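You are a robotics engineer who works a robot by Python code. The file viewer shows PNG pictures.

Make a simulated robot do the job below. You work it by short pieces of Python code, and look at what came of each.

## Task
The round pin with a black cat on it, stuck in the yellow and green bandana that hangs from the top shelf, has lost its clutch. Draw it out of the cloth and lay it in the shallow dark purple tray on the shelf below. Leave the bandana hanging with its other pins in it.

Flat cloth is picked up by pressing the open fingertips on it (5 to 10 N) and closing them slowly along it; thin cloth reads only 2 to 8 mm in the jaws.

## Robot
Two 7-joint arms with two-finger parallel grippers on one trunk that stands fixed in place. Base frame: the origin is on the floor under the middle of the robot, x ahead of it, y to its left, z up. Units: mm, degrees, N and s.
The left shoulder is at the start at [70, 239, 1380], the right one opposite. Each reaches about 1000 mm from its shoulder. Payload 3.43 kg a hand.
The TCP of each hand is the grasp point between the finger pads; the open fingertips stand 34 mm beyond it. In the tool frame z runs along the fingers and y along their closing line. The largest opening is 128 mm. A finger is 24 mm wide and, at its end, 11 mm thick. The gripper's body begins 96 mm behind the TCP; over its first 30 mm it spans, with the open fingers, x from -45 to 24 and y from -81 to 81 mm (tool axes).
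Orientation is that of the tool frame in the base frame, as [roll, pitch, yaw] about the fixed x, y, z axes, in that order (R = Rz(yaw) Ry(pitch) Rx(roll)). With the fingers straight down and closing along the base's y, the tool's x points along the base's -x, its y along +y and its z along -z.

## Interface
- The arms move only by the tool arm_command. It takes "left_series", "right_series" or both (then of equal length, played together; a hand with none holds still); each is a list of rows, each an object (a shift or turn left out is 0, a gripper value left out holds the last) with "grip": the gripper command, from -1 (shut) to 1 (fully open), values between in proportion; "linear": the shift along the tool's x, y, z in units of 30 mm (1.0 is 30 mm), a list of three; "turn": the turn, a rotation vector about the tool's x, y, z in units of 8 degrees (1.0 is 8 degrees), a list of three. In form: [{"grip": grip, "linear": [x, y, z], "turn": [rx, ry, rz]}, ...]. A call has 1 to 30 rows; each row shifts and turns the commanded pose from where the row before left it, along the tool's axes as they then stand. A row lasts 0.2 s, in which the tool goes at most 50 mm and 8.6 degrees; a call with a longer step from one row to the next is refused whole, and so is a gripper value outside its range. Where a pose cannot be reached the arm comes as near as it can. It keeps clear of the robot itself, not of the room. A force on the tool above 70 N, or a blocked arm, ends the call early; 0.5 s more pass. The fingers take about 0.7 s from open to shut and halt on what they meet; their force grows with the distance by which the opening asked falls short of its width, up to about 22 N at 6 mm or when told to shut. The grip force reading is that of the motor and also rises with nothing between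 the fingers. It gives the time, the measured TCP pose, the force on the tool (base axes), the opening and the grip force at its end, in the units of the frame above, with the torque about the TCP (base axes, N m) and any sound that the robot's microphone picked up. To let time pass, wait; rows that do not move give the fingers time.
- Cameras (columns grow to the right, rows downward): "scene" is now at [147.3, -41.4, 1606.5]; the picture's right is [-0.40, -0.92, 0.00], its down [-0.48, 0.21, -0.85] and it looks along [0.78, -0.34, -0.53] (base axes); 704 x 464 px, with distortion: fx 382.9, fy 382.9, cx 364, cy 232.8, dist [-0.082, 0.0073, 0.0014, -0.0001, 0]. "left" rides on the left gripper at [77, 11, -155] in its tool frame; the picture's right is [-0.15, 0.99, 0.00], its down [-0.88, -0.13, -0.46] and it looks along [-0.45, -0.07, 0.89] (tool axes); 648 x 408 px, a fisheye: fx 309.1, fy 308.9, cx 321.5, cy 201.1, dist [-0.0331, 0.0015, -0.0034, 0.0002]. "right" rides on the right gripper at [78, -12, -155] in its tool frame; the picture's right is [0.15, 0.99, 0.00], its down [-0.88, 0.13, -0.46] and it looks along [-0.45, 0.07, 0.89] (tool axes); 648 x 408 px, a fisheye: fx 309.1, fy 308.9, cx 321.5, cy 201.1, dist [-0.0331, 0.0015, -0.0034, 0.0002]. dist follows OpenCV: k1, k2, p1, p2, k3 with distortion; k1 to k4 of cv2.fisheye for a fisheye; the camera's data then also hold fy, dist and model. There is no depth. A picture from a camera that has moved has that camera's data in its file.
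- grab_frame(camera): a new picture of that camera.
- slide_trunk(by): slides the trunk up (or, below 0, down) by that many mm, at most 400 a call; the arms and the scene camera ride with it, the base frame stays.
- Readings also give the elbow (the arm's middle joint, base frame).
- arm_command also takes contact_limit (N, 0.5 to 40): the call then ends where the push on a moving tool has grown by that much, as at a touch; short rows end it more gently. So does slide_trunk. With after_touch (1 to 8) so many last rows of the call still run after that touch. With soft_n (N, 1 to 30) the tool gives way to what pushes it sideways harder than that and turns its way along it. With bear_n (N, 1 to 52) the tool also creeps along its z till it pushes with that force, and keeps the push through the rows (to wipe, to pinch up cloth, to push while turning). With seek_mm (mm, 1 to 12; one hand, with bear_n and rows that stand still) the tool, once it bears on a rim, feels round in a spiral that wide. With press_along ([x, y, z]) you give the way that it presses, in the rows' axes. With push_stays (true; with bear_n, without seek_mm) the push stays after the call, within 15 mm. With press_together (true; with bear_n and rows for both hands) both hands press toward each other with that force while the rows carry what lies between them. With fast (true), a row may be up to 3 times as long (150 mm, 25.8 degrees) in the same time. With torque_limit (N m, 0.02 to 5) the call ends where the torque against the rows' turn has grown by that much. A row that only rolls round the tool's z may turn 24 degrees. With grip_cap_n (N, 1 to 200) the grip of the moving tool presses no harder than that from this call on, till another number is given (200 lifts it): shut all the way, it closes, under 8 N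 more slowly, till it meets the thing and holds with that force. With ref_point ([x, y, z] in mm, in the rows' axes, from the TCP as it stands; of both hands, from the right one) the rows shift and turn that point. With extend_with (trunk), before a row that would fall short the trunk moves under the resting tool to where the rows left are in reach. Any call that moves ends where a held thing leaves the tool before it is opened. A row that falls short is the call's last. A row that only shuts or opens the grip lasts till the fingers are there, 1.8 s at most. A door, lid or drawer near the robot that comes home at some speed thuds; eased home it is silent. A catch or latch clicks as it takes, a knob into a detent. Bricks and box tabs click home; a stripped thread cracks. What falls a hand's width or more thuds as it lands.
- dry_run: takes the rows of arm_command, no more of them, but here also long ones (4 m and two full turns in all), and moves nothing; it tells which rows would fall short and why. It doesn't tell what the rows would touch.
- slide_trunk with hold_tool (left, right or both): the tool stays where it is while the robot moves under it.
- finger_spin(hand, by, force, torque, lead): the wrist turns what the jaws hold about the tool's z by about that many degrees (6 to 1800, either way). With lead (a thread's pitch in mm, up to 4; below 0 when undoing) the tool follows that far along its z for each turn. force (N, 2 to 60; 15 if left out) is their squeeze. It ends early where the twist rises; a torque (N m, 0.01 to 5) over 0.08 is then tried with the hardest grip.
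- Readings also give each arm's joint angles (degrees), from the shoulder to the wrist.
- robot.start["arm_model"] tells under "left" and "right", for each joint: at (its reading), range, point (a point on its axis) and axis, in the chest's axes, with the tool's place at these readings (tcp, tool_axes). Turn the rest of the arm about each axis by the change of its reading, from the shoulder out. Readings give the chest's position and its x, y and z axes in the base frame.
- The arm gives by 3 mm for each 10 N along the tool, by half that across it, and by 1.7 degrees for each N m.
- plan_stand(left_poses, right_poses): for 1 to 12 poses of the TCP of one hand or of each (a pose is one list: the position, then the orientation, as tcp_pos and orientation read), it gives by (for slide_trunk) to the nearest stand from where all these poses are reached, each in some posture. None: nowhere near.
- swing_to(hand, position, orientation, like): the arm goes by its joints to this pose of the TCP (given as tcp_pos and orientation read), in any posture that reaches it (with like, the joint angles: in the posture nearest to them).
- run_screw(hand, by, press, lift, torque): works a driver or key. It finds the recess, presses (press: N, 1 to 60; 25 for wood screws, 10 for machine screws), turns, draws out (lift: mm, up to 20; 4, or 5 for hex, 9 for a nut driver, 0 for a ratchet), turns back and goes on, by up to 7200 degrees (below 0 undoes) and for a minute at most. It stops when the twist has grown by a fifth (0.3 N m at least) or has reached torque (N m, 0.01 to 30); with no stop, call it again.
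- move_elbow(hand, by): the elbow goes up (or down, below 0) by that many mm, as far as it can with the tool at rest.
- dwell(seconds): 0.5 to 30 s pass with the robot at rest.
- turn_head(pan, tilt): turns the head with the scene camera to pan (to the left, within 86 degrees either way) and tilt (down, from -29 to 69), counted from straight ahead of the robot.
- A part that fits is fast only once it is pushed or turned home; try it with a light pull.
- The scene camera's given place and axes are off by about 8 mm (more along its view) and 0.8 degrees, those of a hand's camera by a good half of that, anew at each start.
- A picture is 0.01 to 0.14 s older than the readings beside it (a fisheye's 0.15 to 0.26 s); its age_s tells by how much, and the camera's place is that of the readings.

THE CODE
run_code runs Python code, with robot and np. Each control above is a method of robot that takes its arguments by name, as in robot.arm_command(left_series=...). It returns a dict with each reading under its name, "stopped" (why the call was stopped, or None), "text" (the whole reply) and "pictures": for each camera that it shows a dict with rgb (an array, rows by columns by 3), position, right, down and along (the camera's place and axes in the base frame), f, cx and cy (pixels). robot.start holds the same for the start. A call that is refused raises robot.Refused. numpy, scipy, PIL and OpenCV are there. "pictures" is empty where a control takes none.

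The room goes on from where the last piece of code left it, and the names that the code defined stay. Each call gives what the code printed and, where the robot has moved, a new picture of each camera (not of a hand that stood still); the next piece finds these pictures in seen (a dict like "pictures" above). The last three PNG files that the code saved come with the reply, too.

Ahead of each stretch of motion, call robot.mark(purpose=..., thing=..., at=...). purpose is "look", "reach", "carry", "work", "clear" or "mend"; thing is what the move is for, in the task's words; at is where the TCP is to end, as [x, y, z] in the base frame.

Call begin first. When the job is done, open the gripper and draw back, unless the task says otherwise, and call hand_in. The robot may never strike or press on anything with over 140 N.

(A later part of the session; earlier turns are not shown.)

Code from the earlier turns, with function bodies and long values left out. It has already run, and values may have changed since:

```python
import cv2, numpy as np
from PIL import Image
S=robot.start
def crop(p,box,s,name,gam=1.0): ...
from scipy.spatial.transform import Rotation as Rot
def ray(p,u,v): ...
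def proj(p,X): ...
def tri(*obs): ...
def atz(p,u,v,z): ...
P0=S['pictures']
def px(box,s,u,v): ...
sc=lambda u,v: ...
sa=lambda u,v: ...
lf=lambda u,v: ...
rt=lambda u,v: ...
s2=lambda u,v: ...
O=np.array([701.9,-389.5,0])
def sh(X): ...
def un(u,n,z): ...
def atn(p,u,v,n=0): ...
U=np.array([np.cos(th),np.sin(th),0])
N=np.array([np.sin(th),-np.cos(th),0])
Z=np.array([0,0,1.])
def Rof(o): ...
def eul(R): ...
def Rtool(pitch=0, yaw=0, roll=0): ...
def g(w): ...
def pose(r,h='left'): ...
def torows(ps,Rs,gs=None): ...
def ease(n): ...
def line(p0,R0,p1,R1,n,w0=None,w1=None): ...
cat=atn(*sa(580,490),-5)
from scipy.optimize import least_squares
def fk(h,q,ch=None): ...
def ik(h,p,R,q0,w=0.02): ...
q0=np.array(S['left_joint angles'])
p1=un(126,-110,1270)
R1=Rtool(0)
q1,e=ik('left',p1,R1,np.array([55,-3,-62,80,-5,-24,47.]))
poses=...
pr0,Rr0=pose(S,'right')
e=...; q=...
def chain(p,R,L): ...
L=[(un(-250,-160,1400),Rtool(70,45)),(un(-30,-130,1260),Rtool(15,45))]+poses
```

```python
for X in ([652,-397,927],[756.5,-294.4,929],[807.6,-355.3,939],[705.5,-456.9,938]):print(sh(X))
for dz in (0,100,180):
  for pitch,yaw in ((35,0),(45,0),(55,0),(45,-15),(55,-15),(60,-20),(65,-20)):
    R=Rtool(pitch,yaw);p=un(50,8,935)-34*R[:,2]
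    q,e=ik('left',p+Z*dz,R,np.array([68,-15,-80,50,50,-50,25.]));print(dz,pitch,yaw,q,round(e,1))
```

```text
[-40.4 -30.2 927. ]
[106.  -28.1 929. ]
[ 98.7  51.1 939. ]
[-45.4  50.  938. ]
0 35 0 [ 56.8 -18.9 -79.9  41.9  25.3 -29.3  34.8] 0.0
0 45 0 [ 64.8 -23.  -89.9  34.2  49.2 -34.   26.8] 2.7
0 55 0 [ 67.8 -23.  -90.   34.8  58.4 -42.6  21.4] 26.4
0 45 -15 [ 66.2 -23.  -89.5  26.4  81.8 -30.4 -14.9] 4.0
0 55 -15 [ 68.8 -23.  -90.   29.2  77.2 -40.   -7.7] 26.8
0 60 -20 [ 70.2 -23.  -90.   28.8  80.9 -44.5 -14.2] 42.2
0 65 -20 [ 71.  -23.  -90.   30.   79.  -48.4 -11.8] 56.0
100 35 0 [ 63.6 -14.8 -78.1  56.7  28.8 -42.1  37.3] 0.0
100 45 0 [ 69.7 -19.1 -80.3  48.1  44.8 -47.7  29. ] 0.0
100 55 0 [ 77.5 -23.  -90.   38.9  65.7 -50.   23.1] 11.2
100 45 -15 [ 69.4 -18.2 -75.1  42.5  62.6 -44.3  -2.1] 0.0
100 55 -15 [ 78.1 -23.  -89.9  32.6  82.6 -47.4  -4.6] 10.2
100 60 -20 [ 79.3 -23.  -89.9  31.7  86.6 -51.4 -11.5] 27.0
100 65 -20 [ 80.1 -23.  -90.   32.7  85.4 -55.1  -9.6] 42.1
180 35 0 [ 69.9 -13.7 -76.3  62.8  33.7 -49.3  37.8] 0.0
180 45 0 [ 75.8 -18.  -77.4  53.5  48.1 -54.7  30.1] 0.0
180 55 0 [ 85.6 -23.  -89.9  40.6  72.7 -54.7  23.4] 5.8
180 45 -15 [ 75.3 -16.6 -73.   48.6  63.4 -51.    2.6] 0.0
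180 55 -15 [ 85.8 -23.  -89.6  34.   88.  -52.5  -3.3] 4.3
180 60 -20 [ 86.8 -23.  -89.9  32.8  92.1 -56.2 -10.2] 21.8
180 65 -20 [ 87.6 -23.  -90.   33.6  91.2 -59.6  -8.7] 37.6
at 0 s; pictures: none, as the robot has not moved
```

```python
def pathstat(qa,qb):
    F=[fk('left',qa+(qb-qa)*s) for s in np.linspace(0,1,21)]
    ps=np.array([f[0][-1] for f in F]);tips=np.array([sh(f[0][-1]+34*f[1][:,2]) for f in F])
    rot=sum(Rot.from_matrix(F[i][1].T@F[i+1][1]).magnitude() for i in range(20))
    d=ps[-1]-ps[0];d/=np.linalg.norm(d)
    return round(np.linalg.norm(np.diff(ps,axis=0),axis=1).sum()),round(np.degrees(rot)),round(np.linalg.norm(np.cross(ps-ps[0],d),axis=1).max()),tips.max(0),tips.min(0)
p1=un(126,-120,1250)
for roll in (0,180):
  for qi in ([45,-3,-45,90,10,-35,20],[55,3,-61,94,0,-37,47],[68,8,-82,94,-15,-40,80],[84,5,-108,94,-28,-45,120],[102,-10,-141,90,-23,-55,160]):
    qi=np.array(qi,float);qi[6]-=roll
    q1,e=ik('left',p1,Rtool(0,0,roll),qi);print(roll,q1,round(e,1),pathstat(q0,q1))
```

```text
0 [ 42.5  -3.2 -45.9  96.1   8.8 -37.8  20.3] 0.0 (708, 289, 263, array([ 161.2,  -75.1, 1486.5]), array([-127.5, -315.3, 1250. ]))
0 [ 52.9   4.5 -61.   96.1  -1.2 -36.7  47.1] 0.0 (584, 289, 217, array([ 161.2,  -76.9, 1428.4]), array([ -87.9, -315.3, 1250. ]))
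0 [ 68.5   9.8 -81.9  96.1 -13.2 -39.4  80.3] 0.0 (469, 292, 164, array([ 161.2,  -77.2, 1399.3]), array([ -40.4, -315.3, 1250. ]))
0 [  89.3    7.7 -109.2   96.1  -21.5  -47.4  116.5] 0.0 (396, 299, 118, array([ 161.2,  -74.7, 1399.3]), array([   3.2, -315.3, 1250. ]))
0 [ 111.1   -7.7 -140.7   96.1  -20.9  -60.   155.2] 0.0 (392, 308, 99, array([ 161.2,  -69.5, 1399.3]), array([  18.5, -315.3, 1249.7]))
180 [  42.5   -3.2  -45.9   96.1    8.8  -37.8 -159.7] 0.0 (708, 195, 263, array([ 161.2,  -75. , 1486.5]), array([-127.5, -315.3, 1250. ]))
180 [  52.9    4.5  -61.    96.1   -1.2  -36.7 -132.9] 0.0 (584, 179, 217, array([ 161.2,  -76.9, 1428.4]), array([ -87.9, -315.3, 1250. ]))
180 [ 68.5   9.8 -81.9  96.1 -13.1 -39.4 -99.7] 0.0 (468, 163, 164, array([ 161.2,  -77.2, 1399.3]), array([ -40.4, -315.3, 1250. ]))
180 [  89.3    7.8 -109.2   96.1  -21.4  -47.4  -63.5] 0.0 (396, 152, 118, array([ 161.2,  -74.7, 1399.3]), array([   3.3, -315.3, 1250. ]))
180 [ 111.1   -7.7 -140.7   96.1  -20.9  -60.   -24.8] 0.0 (392, 150, 99, array([ 161.2,  -69.5, 1399.3]), array([  18.6, -315.3, 1249.6]))
at 0 s; pictures: none, as the robot has not moved
```

```python
p1=un(126,-110,1215);R1=Rtool(0,0,180)
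q1,e=ik('left',p1,R1,np.array([74,9,-93,96,-18,-43,-84.]));print(q1,pathstat(q0,q1))
robot.mark(purpose='reach',thing='round pin with a black cat',at=p1.tolist())
r=robot.swing_to(hand='left',position=p1.tolist(),orientation=eul(R1).tolist(),like=q1.tolist())
print(r['text'])
def avg(c,n=6):
    fr=[robot.grab_frame(camera=c)['pictures'][c] for i in range(n)]
    p=dict(fr[-1]);p['rgb']=np.mean([f['rgb'].astype(np.float32) for f in fr[1:]],0);return p
L1=avg('left');S1=avg('scene');r1=r
u,v=proj(L1,cat)[0];print(u,v)
crop(L1,(int(u)-100,int(v)-90,int(u)+100,int(v)+50),6,'a.png',0.7)
```

```text
[ 72.9   8.8 -92.5  91.9 -22.4 -39.6 -83.1] (440, 156, 137, array([ 161.2,  -66.4, 1399.3]), array([ -11.8, -315.3, 1215. ]))
time_s: 4.4
left_tcp_pos: [713.4, -224.2, 1213.8]
left_orientation: [152.9, -89.8, -17.6]
left_wrist_force: [0.9, -0.1, -0.2]
left_wrist_torque: [-0.01, 0.0, 0.04]
left_grip_width: 127.8
left_grasp_force: 0.1
left_joint angles: [71.9, 9.0, -91.6, 92.7, -22.4, -40.0, -84.6]
left_elbow: [478.3, 274.3, 1245.9]
right_tcp_pos: [453.9, -563.2, 1432.5]
right_orientation: [179.8, -0.1, -179.9]
right_wrist_force: [-0.2, -0.7, 0.1]
right_wrist_torque: [-0.04, 0.01, 0.0]
right_grip_width: 128.0
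right_grasp_force: 0.1
right_joint angles: [121.3, -5.5, 81.7, 93.6, 58.1, 98.1, 87.3]
right_elbow: [434.8, -229.3, 1607.3]
trunk travel left (down, up): [-860.0, 80.0]
chest position: [6.4, -0.8, 1380.2]
chest axes: [[1.0, 0.0, -0.0044], [0.0, 1.0, 0.001], [0.0044, -0.001, 1.0]]
head pan, tilt: [-23.7, 31.7]
321.02733131574854 149.48983131685122
at 4 s; pictures: scene, left, a.png
```

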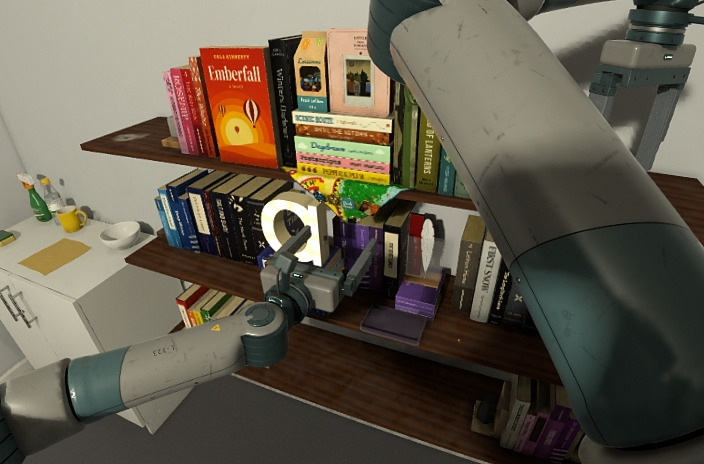

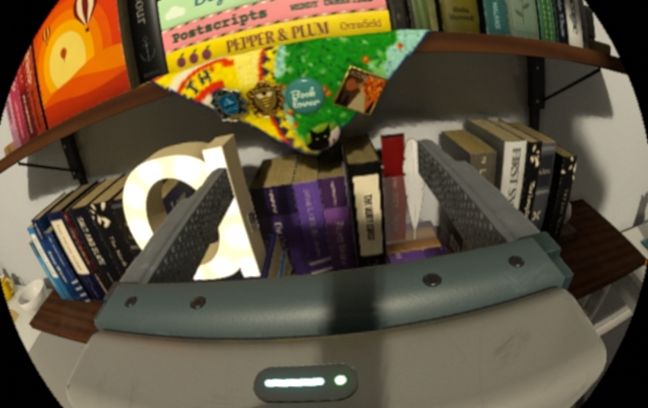

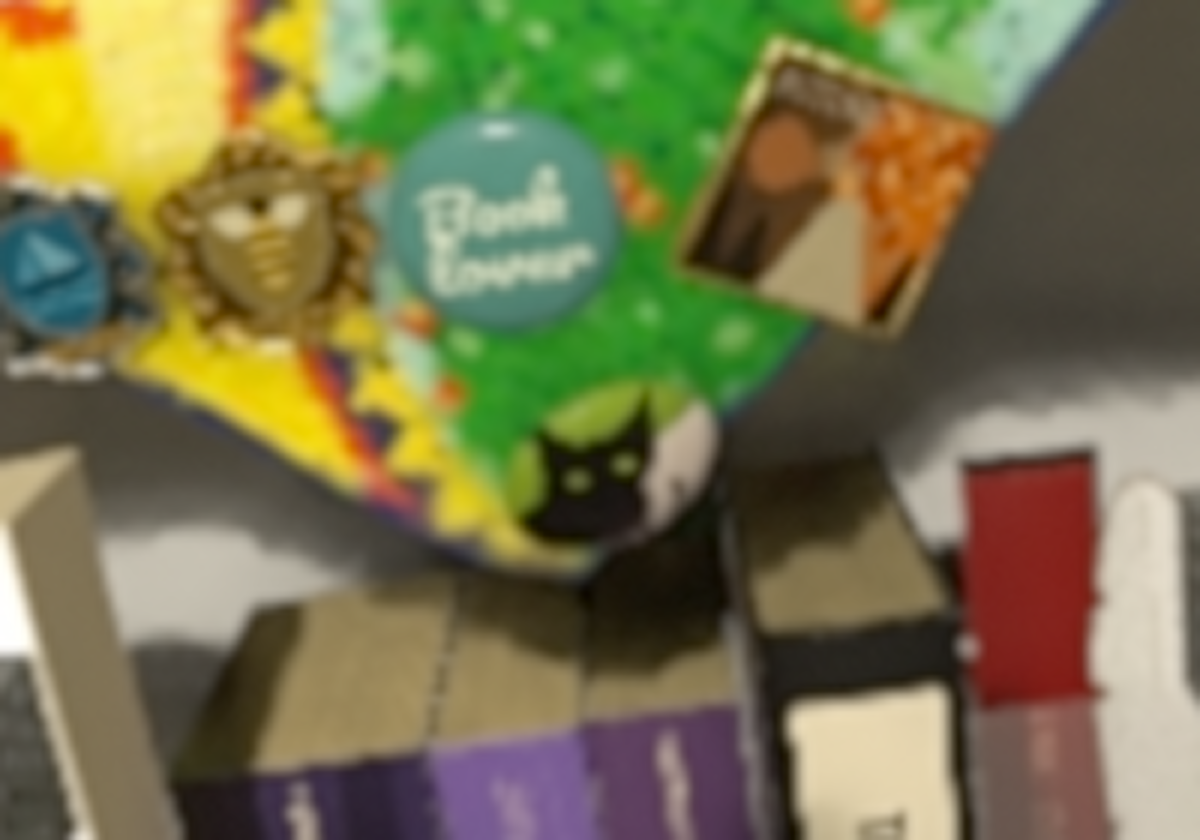

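```python
L1=avg('left',16);S1=avg('scene',12)
crop(L1,(293,112,353,162),18,'a.png',0.55)
crop(S1,(335,195,380,235),22,'b.png',0.5)
crop(S1,(270,195,400,295),9,'c.png',0.6)
print({k:v for k,v in L1.items() if k!='rgb'})
```

```text
{'position': array([ 593.9, -123.4, 1291.1]), 'right': array([-0.7, -0.7, -0.1]), 'down': array([-0.2,  0.4, -0.9]), 'along': array([ 0.7, -0.6, -0.5]), 'f': 309.1, 'cx': 321.5, 'cy': 201.1, 'fy': 308.9, 'dist': array([-0.,  0., -0.,  0.]), 'model': 'fisheye', 'age_s': 0.201}
at 4 s; pictures: a.png, b.png, c.png
```

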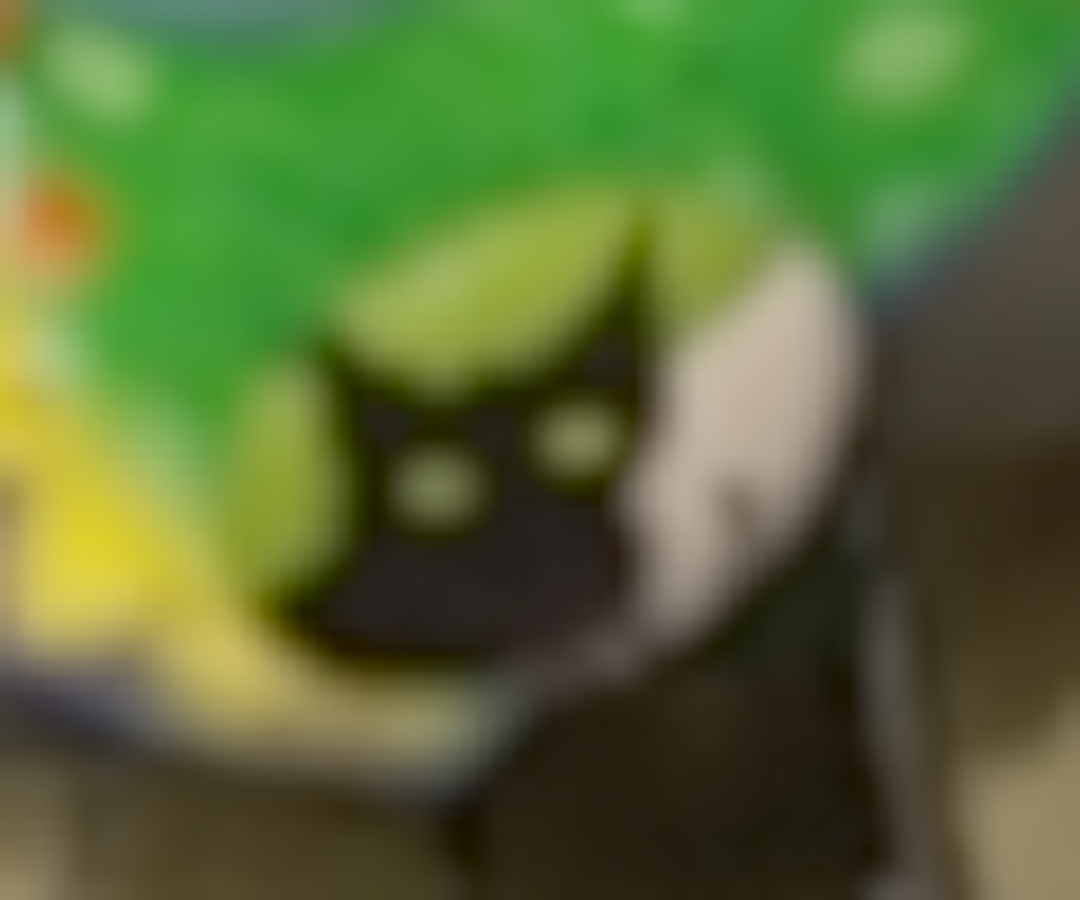

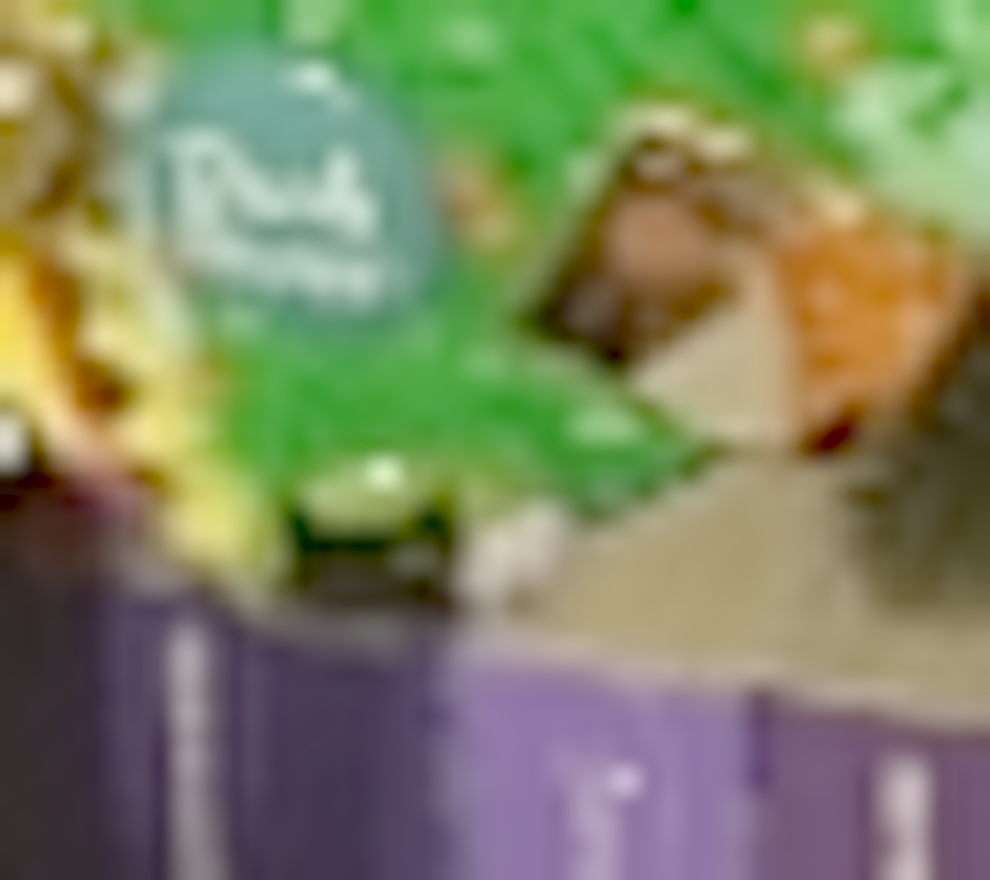

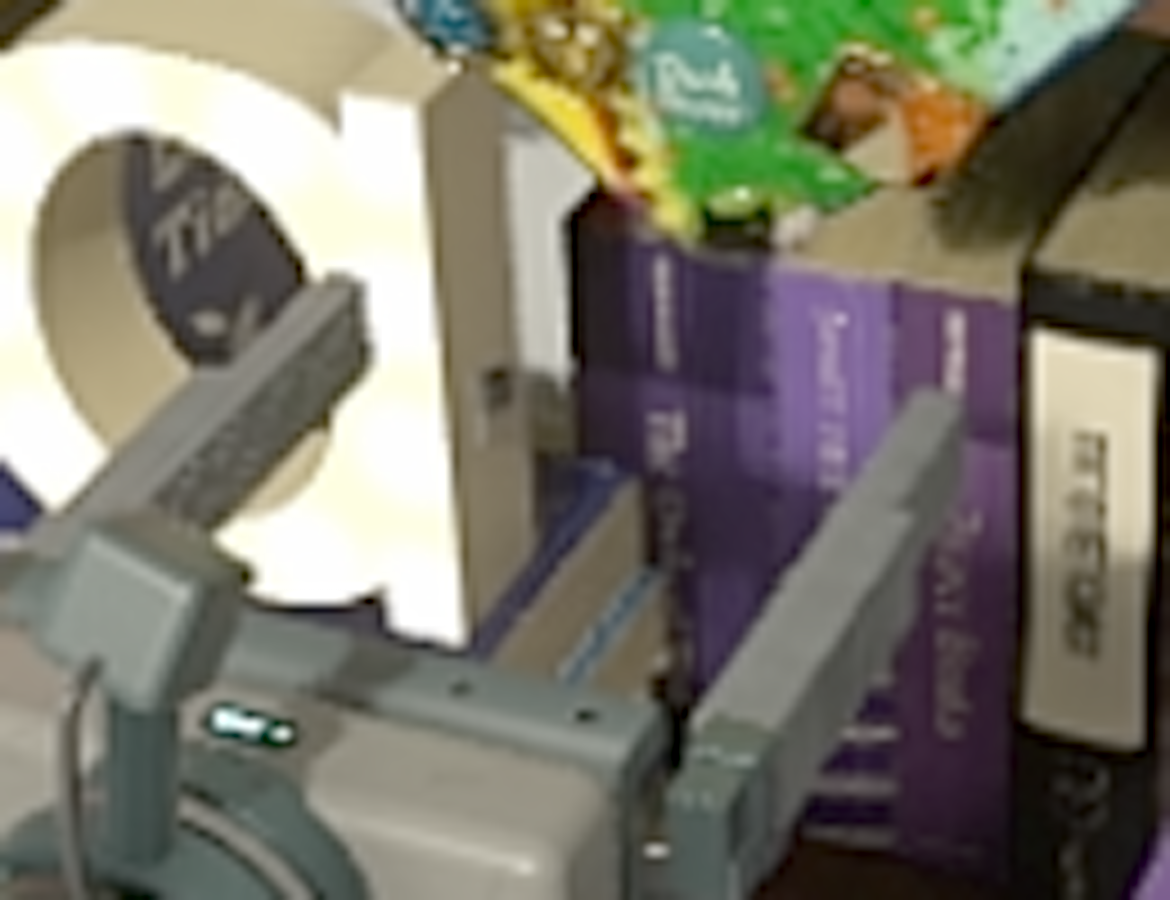

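```python
np.set_printoptions(precision=2,suppress=True)
def overlay(p,box,s,name,lines,gam=0.6):
    crop(p,box,s,name,gam);im=np.array(Image.open(name))
    for L,col in lines:
        q=(proj(p,L)-box[:2]+.5)*s-.5
        cv2.polylines(im,[np.round(q).astype(np.int32)],False,col,1,cv2.LINE_AA)
    Image.fromarray(im).save(name)
def fingers(r,w=None):
    p,R=pose(r);w=r['left_grip_width'] if w is None else w;out=[]
    for s in(-1,1):
        y=s*w/2;y2=s*(w/2+11)
        L=np.array([[12,y,-20],[12,y,34],[-12,y,34],[-12,y,-20],[-12,y,34],[-12,y2,34],[12,y2,34],[12,y2,10],[12,y2,34],[12,y,34]])
        out.append((p+L@R.T,(255,0,0)))
    return out
la=lambda u,v:(L1,*px((293,112),18,u,v)); sb=lambda u,v:(S1,*px((335,195),22,u,v)); l6=lambda u,v:(L1,*px((221,59),6,u,v))
for nm,a,b in (('eyeR',la(578,440),sb(420,557)),('earR',la(645,215),sb(445,492)),('earL',la(320,345),sb(293,500)),('teal',l6(503,220),sb(292,192)),('sun',l6(782,152),sb(655,240)),('sqL',l6(675,268),sb(505,322)),('dot',l6(868,5),sb(832,45)),('dot2',l6(635,195),sb(478,205)),('dot3',l6(450,394),sb(200,385))):
    X,e=tri(a,b);print(nm,sh(X),e)
E1=[(222,500),(240,410),(320,315),(420,235),(530,190),(640,180),(730,195),(810,240),(865,330),(855,450),(800,535),(700,620),(450,675),(360,675),(280,630),(235,570)]
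def nrm(dn,az): return -N*np.cos(np.radians(dn))*np.cos(np.radians(az))+U*np.cos(np.radians(dn))*np.sin(np.radians(az))-Z*np.sin(np.radians(dn))
def circres(c,n,rad,obs):
    out=[]
    for o,d in obs:
        X=o+d*((c-o)@n)/(d@n);out.append(np.linalg.norm(X-c)-rad)
    return np.array(out)
obs=[ray(*la(*e)) for e in E1]
f=least_squares(lambda x:circres(un(x[0],-5,x[1]),nrm(x[2],x[3]),x[4],obs),[126,1220,25,0,15]);print(f.x,f.fun)
overlay(L1,(190,120,470,240),5,'a.png',fingers(r1))
overlay(S1,(270,195,400,295),9,'b.png',fingers(r1))
```

```text
eyeR [ 118.36  -21.39 1223.72] [3.3, 3.3]
earR [ 113.59  -27.32 1234.87] [3.6, 3.6]
earL [ 128.25  -28.43 1231.5 ] [3.6, 3.6]
teal [ 128.8   -25.37 1260.52] [2.9, 2.9]
sun [  92.65  -28.4  1264.44] [3.0, 3.0]
sqL [ 108.33  -24.2  1250.73] [2.6, 2.6]
dot [  78.74  -21.43 1282.37] [2.7, 2.7]
dot2 [ 111.89  -22.14 1260.85] [2.7, 2.7]
dot3 [ 139.56  -23.01 1237.8 ] [3.2, 3.2]
[ 122.36 1221.99   29.68  -14.28   16.26] [-0.    0.12 -0.43  0.    0.23  0.09  0.02 -0.1  -0.14  0.03  0.03  0.25
 -0.65  0.3   0.15  0.09]
at 4 s; pictures: a.png, b.png
```

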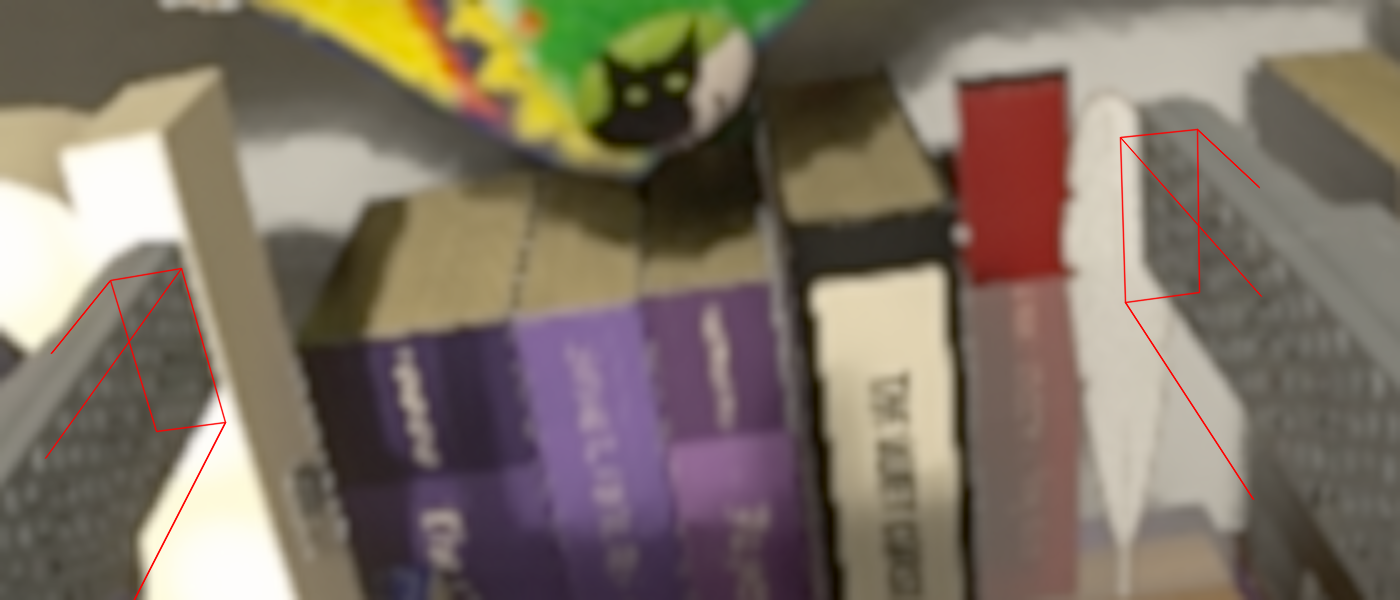

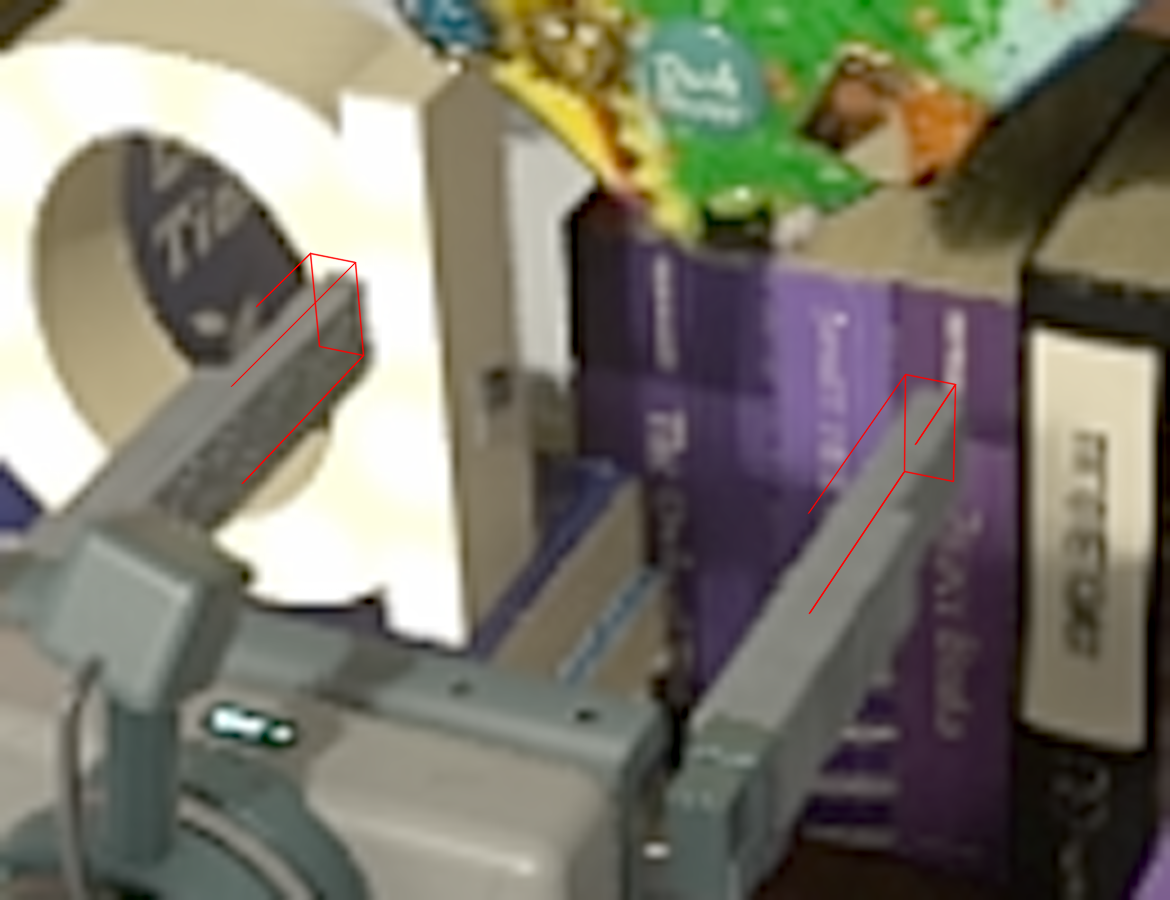

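```python
def ortho(p,u0,u1,z0,z1,n,res=0.25):
    us=np.arange(u0,u1,-res);zs=np.arange(z0,z1,-res)
    UU,ZZ=np.meshgrid(us,zs);X=O+UU[...,None]*U+n*N+ZZ[...,None]*Z
    q=proj(p,X.reshape(-1,3)).reshape(*UU.shape,2).astype(np.float32)
    return cv2.remap(np.asarray(p['rgb'],np.float32),q[...,0],q[...,1],cv2.INTER_CUBIC)
a=ortho(L1,260,0,1380,1190,-23);b=ortho(S1,260,0,1380,1190,-23)
Image.fromarray(np.clip(np.vstack([a,b]),0,255).astype(np.uint8)).save('a.png')
crop(L1,(205,155,265,215),12,'t1.png',0.6);crop(L1,(395,125,455,185),12,'t2.png',0.6)
crop(P0['left'],(205,155,265,215),12,'t3.png',0.6);crop(P0['left'],(395,125,455,185),12,'t4.png',0.6)
T=[np.array(Image.open(f't{i}.png')) for i in (1,2,3,4)]
Image.fromarray(np.vstack([np.hstack(T[:2]),np.hstack(T[2:])])).save('b.png')
```

```text
at 4 s; pictures: t3.png, t4.png, b.png
```

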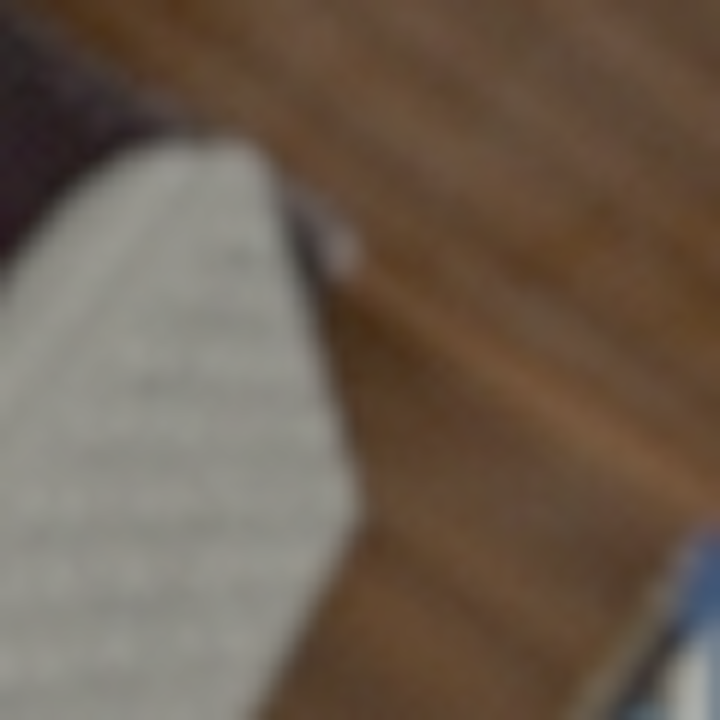

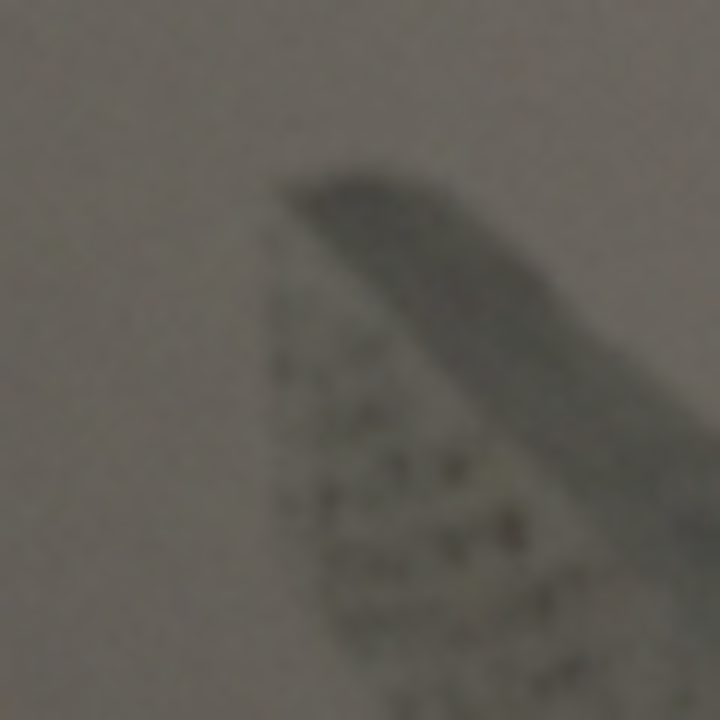

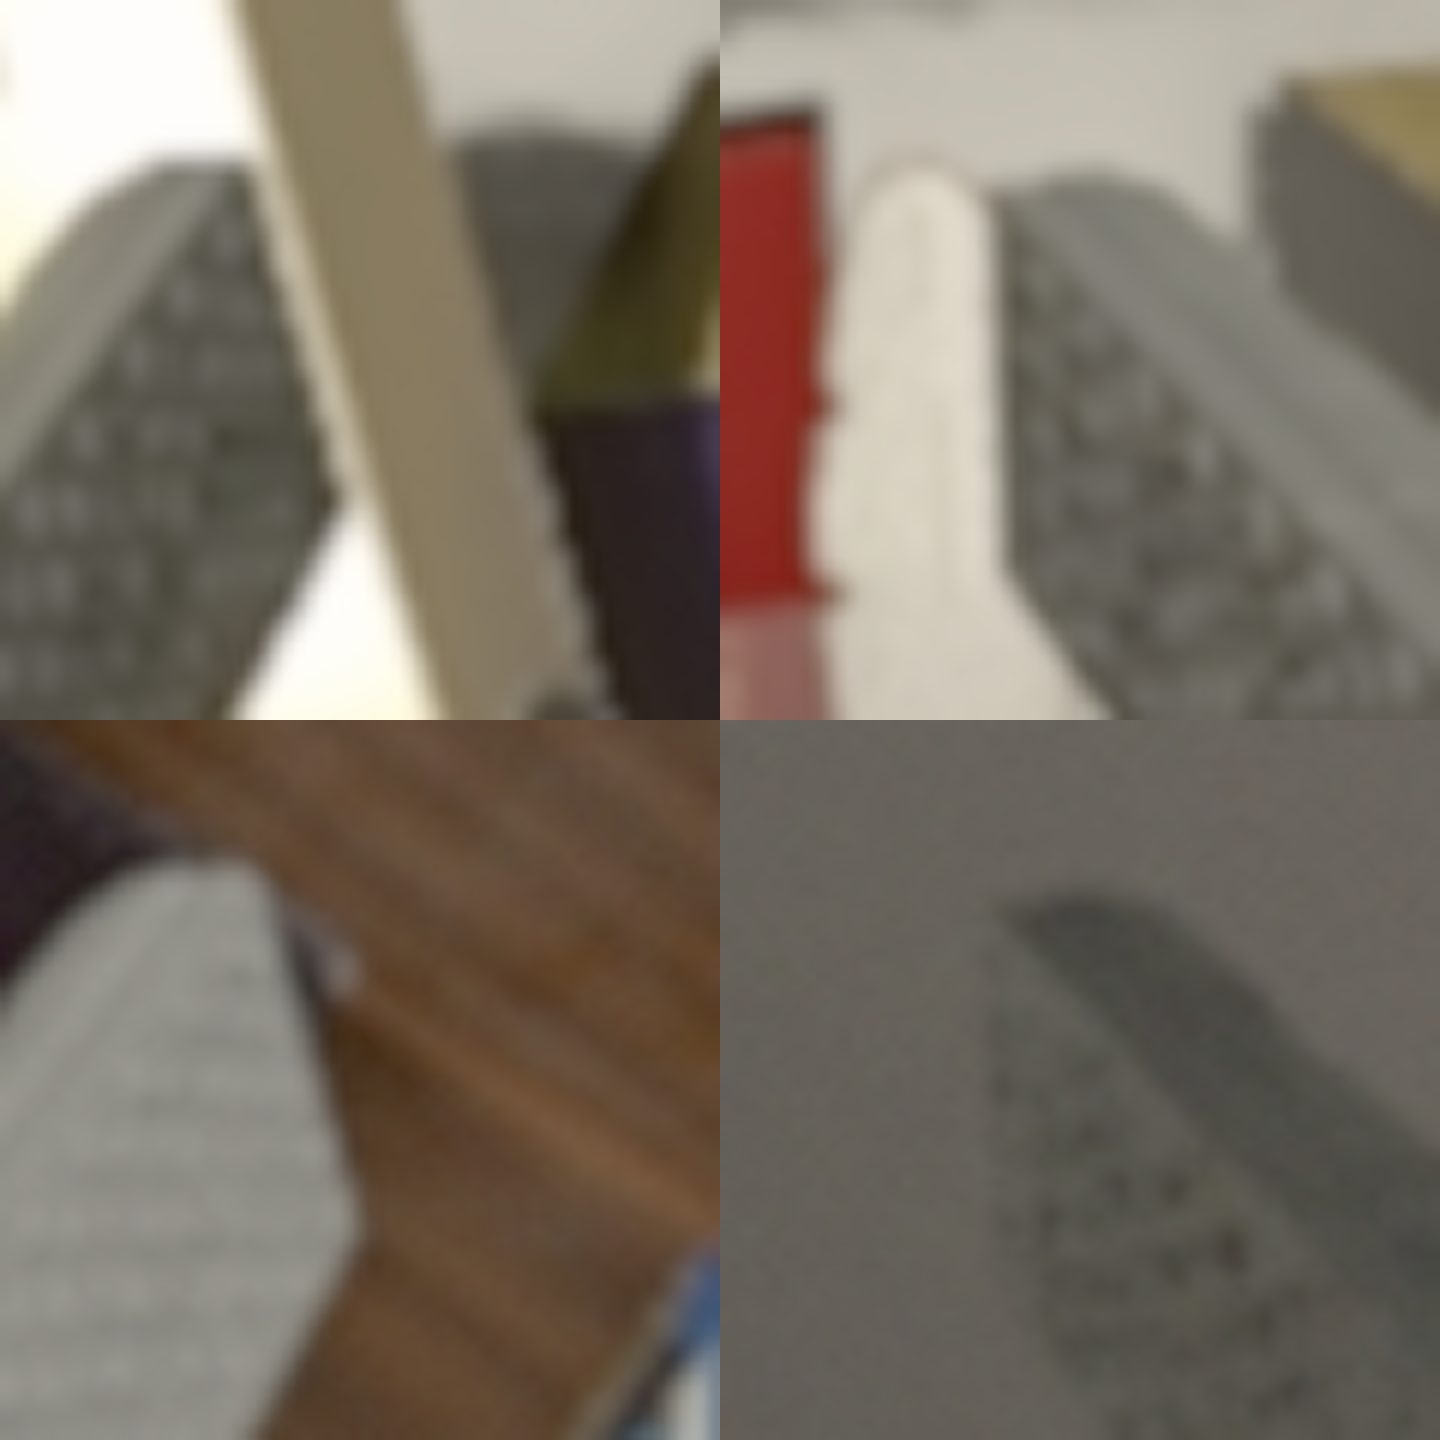

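```python
def gray(p): return cv2.cvtColor(np.clip(p['rgb'],0,255).astype(np.float32),cv2.COLOR_RGB2GRAY)
def patch(p,G,X,h,res):
    k=np.arange(-h,h+1)*res;A,B=np.meshgrid(k,k)
    q=proj(p,(X-A[...,None]*U-B[...,None]*Z).reshape(-1,3)).reshape(*A.shape,2).astype(np.float32)
    return cv2.remap(G,q[...,0],q[...,1],cv2.INTER_CUBIC)
def match(pa,Ga,pb,Gb,X,h=24,sr=24,res=0.5):
    a=patch(pa,Ga,X,h,res);b=patch(pb,Gb,X,h+sr,res)
    m=cv2.matchTemplate(b,a,cv2.TM_CCOEFF_NORMED);_,mx,_,(i,j)=cv2.minMaxLoc(m)
    if not(0<i<2*sr and 0<j<2*sr): return None,0
    H=np.array([[m[j,i-1]-2*m[j,i]+m[j,i+1],(m[j+1,i+1]+m[j-1,i-1]-m[j+1,i-1]-m[j-1,i+1])/4],[0,m[j-1,i]-2*m[j,i]+m[j+1,i]]]);H[1,0]=H[0,1]
    ev=np.linalg.eigvalsh(-H)
    if ev[0]<0.12*ev[1]: return None,0
    d=-np.linalg.solve(H,[(m[j,i+1]-m[j,i-1])/2,(m[j+1,i]-m[j-1,i])/2])
    return proj(pb,X-(i+d[0]-sr)*res*U-(j+d[1]-sr)*res*Z)[0],mx
GL1=gray(L1);GL1b=cv2.GaussianBlur(GL1,(0,0),1.0);GS1=cv2.GaussianBlur(gray(S1),(0,0),0.5)
mask=np.zeros(GL1.shape,np.uint8);cv2.fillPoly(mask,[np.array([[60,110],[90,15],[480,12],[420,35],[365,105],[310,135],[180,80]])],1)
cs=cv2.goodFeaturesToTrack(GL1b,70,0.01,10,mask=mask,blockSize=7)[:,0]
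views={'L0':P0['left'],'S0':P0['scene'],'R0':P0['right'],'L1':L1,'S1':S1}
tracks=[]
for c in cs:
    q,mx=match(L1,GL1b,S1,GS1,atn(L1,*c,-18))
    if mx>0.88: tracks.append({'L1':c,'S1':q})
nauto=len(tracks)
for c,n in (((366,207),110),((318,265),110),((515,165),60),((214,146),-20)):
    q,mx=match(L1,GL1b,S1,GS1,atn(L1,*c,n),h=30,sr=40,res=0.7);print(c,q,mx)
    if mx>0.85: tracks.append({'L1':np.array(c,float),'S1':q})
tracks+=[{'S0':sc(916,799)[1:],'L0':lf(262,153)[1:],'R0':rt(313,175)[1:]},{'S0':sc(292,660)[1:],'L0':lf(931,535)[1:]},{'S0':sc(366,505)[1:],'L0':lf(772,648)[1:]},{'S0':sc(388,706)[1:],'L0':lf(818,448)[1:],'R0':rt(775,668)[1:]}]
print(nauto,len(tracks))
def tp(r,x): p,R=pose(r);return p+R@np.array(x,float)
known=[('L1',tp(r1,[12,-63.9,34]),px((205,155),12,252,148),.7),('L1',tp(r1,[-12,-63.9,34]),px((205,155),12,355,505),.7),
('L1',tp(r1,[12,63.9,34]),px((395,125),12,268,185),.7),('L1',tp(r1,[-12,63.9,34]),px((395,125),12,282,575),.7),
('S1',tp(r1,[12,-63.9,34]),px((270,195),9,363,278),.5),('S1',tp(r1,[-12,-63.9,34]),px((270,195),9,373,365),.6),('S1',tp(r1,[12,63.9,34]),px((270,195),9,913,386),.5)]
def corr(p,e):
    B=np.stack([p['right'],p['down'],p['along']],1);B2=B@Rot.from_rotvec(np.radians(e[3:6])).as_matrix()
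    q=dict(p);q['position']=p['position']+B@e[:3];q['right'],q['down'],q['along']=B2.T;return q
def ba(tracks,known,verbose=True):
    names=list(views);nv=len(names)
    X0=np.array([tri(*[(views[k],*v) for k,v in t.items()])[0] for t in tracks])
    idx={k:[i for i,t in enumerate(tracks) if k in t] for k in names};ob={k:np.array([tracks[i][k] for i in idx[k]],float) for k in names}
    def cams(x):
        E={'L':x[0:6],'S':x[6:12],'R':x[12:18]}
        return {k:corr(views[k],E[k[0]]+x[18+6*i:24+6*i]) for i,k in enumerate(names)}
    sig=np.r_[[2.5,2.5,3.5,.3,.3,.3],[4,4,7,.5,.5,.5],[2.5,2.5,3.5,.3,.3,.3],np.tile([.2,.2,.2,.05,.05,.05],nv)]
    def f(x):
        C=cams(x);X=x[len(sig):].reshape(-1,3);o=[x[:len(sig)]/sig]
        for k in names:
            if idx[k]:o.append(((proj(C[k],X[idx[k]])-ob[k])/(0.7 if k[1:]=='0' else 0.25)).ravel())
        for k,Xk,q,s in known:o.append((proj(C[k],Xk)[0]-q)/s)
        return np.concatenate(o)
    r=least_squares(f,np.r_[np.zeros(len(sig)),X0.ravel()],loss='soft_l1',f_scale=2,x_scale='jac',max_nfev=60)
    if verbose: print(r.x[:18].reshape(3,6),'rms',np.sqrt(np.mean(r.fun**2)),'known',r.fun[-2*len(known):])
    return r.x[:18].reshape(3,6),cams(r.x),r.x[len(sig):].reshape(-1,3)
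E,C,X=ba(tracks,known)
for x in sorted([tuple(sh(x)) for x in X],key=lambda a:a[2]):print(np.array(x))
```

```text
(366, 207) None 0
(318, 265) None 0
(515, 165) None 0
(214, 146) [312.75 205.8 ] 0.8304888010025024
37 41
[[-0.82  3.9   4.14 -0.14 -0.05 -0.05]
 [ 2.05  0.31 -1.73  0.22 -0.35  0.42]
 [-0.68  1.88  0.95 -0.34 -0.16 -0.  ]] rms 0.3959202789007019 known [-0.21 -1.24  0.25  1.32 -0.36 -0.92 -0.41  0.92  0.82  0.05  0.46  1.17
  0.52 -0.02]
[-121.59   23.62  920.37]
[204.39 -11.56 921.  ]
[272.16 -11.62 936.88]
[ 218.5     6.36 1062.06]
[ 157.48   -8.87 1238.05]
[ 141.8   -11.48 1238.53]
[ 167.3    -8.37 1241.46]
[ 107.88  -13.68 1246.76]
[ 154.39  -11.39 1248.46]
[  72.29  -12.05 1255.06]
[ 127.33  -16.34 1256.55]
[ 165.77  -14.78 1261.4 ]
[ 181.53  -15.79 1266.46]
[ 156.94  -13.81 1269.74]
[ 192.81  -19.01 1270.23]
[ 166.86  -13.87 1274.25]
[  78.35  -13.06 1274.94]
[ 159.52  -12.7  1279.48]
[ 144.    -12.19 1279.85]
[  67.55  -12.98 1283.2 ]
[ 215.68  -11.78 1286.36]
[  53.55  -12.68 1289.04]
[ 226.59  -11.55 1290.16]
[ 158.65  -11.81 1290.35]
[ 188.33   -9.49 1294.44]
[  27.62   -5.4  1299.84]
[  51.58    1.27 1304.48]
[ 125.71    3.97 1304.62]
[ 109.05    4.85 1304.92]
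[ 226.14    4.97 1312.63]
[ 213.03    4.81 1312.71]
[ 238.56    5.06 1313.42]
[ 181.83    5.29 1313.82]
[ 192.94    5.35 1313.88]
[ 145.7     5.15 1313.94]
[ 184.49    5.21 1330.71]
[ 208.58    5.11 1332.84]
[ 221.44    5.1  1332.91]
[ 242.29    5.54 1334.78]
[ 228.86    5.08 1343.43]
[ 351.18    6.68 1385.8 ]
at 4 s; pictures: none, as the robot has not moved
```

```python
cl=lambda o:(C['L1'],*o[1:]);cs_=lambda o:(C['S1'],*o[1:])
for nm,a,b in (('eyeR',la(578,440),sb(420,557)),('earR',la(645,215),sb(445,492)),('earL',la(320,345),sb(293,500)),('teal',l6(503,220),sb(292,192)),('white',la(745,440),sb(510,560)),('dot3',l6(450,394),sb(200,385))):
    X_,e=tri(cl(a),cs_(b));print(nm,sh(X_),e)
obs=[ray(*cl(la(*e))) for e in E1]
def circle(c,n,rad):
    a=np.cross(n,Z);a/=np.linalg.norm(a);b=np.cross(n,a);t=np.linspace(0,2*np.pi,60)[:,None];return c+rad*(np.cos(t)*a+np.sin(t)*b)
ls=[]
for n_,col in((-12,(255,0,0)),(-17,(0,0,255))):
    f=least_squares(lambda x:circres(un(x[0],n_,x[1]),nrm(x[2],x[3]),x[4],obs),[126,1220,25,0,15]);print(f.x);x=f.x
    ls.append((circle(un(x[0],n_,x[1]),nrm(x[2],x[3]),x[4]),col))
overlay(C['S1'],(335,195,380,235),22,'b.png',ls)
a=ortho(C['L1'],200,40,1290,1185,-12,0.15);b=ortho(C['S1'],200,40,1290,1185,-12,0.15)
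Image.fromarray((np.clip(np.vstack([a,b])/255,0,1)**.6*255).astype(np.uint8)).save('a.png')
```

```text
eyeR [ 122.67  -12.71 1218.57] [0.0, 0.0]
earR [ 117.79  -18.46 1229.84] [0.4, 0.4]
earL [ 133.06  -18.47 1226.  ] [0.4, 0.4]
teal [ 133.73  -14.18 1255.42] [0.0, 0.0]
white [ 115.36   -7.8  1216.55] [0.5, 0.5]
dot3 [ 145.03  -11.49 1231.96] [0.0, 0.0]
[ 123.98 1218.49   29.54  -14.35   15.71]
[ 123.8  1219.84   29.54  -14.35   15.39]
at 4 s; pictures: b.png, a.png
```

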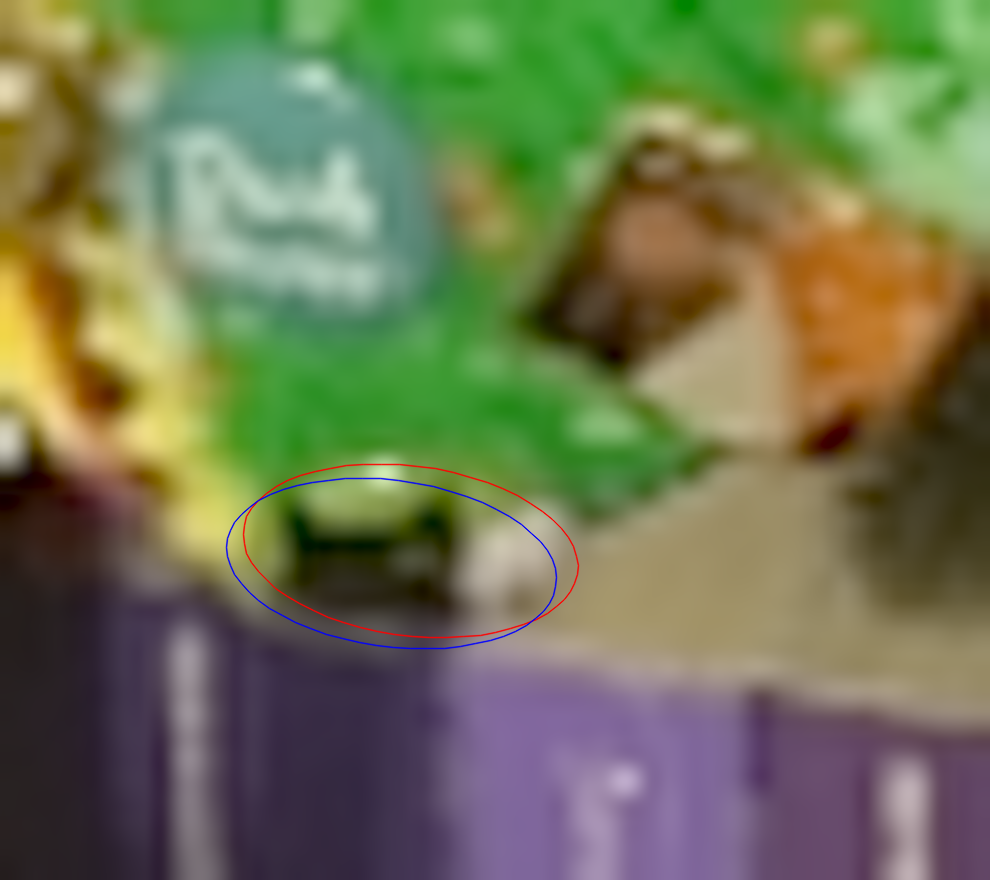

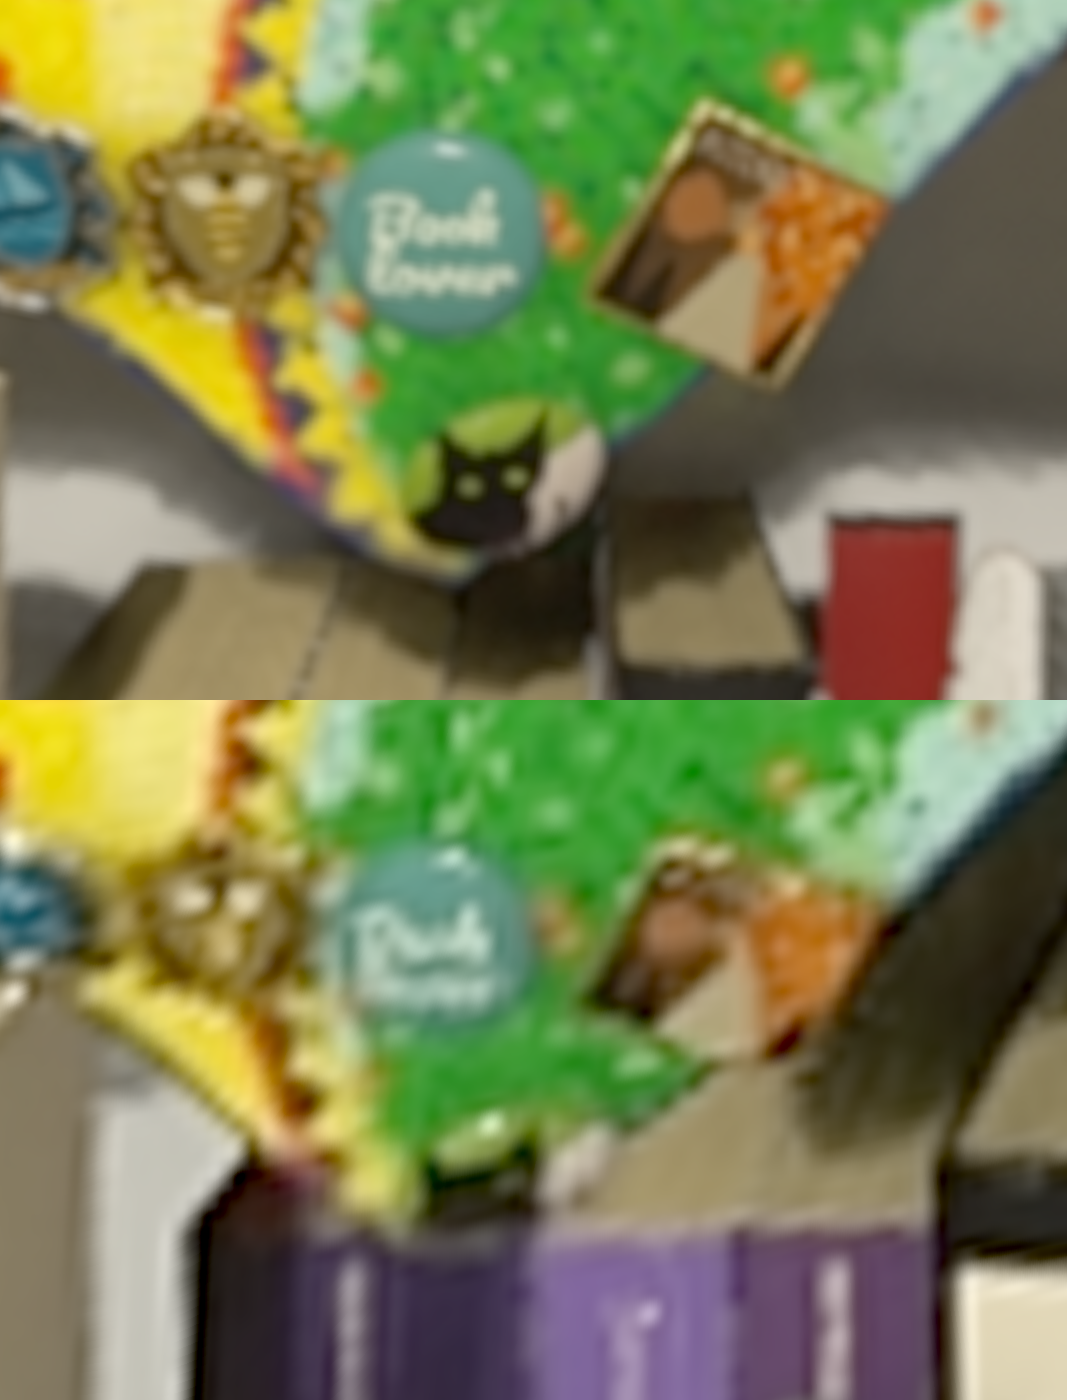

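```python
pc=un(124,-12,1218.5);Rg=Rtool(-29,14,180);print(Rg[:,2],-nrm(29.5,-14.3))
pre=pc-Rg[:,2]*(34+28)
q=np.array(r1['left_joint angles'])
for p in (pre,pc-Rg[:,2]*30,pc-Rg[:,2]*100):
    q,e=ik('left',p,Rg,q);print(q,e,sh(fk('left',q)[0][5]),sh(fk('left',q)[0][3]))
p0,R0=pose(r1)
rows=line(p0,R0,pre,Rg,9,128,44)
print(sh(p0),sh(pre))
print(robot.dry_run(left_series=rows+[{'linear':[0,0,1.2]},{'linear':[0,0,-3]}])['text'])
```

```text
[ 0.75 -0.45  0.48] [ 0.75 -0.44  0.49]
[  65.14   -9.84 -103.49   59.24  -64.93  -64.65  -46.79] 0.016895504809751417 [  61.   -264.94 1074.05] [ 192.7  -551.72 1195.63]
[  66.66  -13.17 -103.01   51.95  -64.92  -61.53  -43.  ] 0.002284089827716693 [  67.78 -237.77 1089.55] [ 174.54 -535.77 1208.58]
[  63.26   -6.52 -104.44   66.34  -65.56  -68.1   -50.26] 0.0033853932450058446 [  52.97 -297.17 1055.61] [ 208.87 -570.04 1180.51]
[ 125.58 -108.1  1213.8 ] [ 110.88  -64.62 1188.44]
every row is in reach
at 4 s; pictures: scene
```

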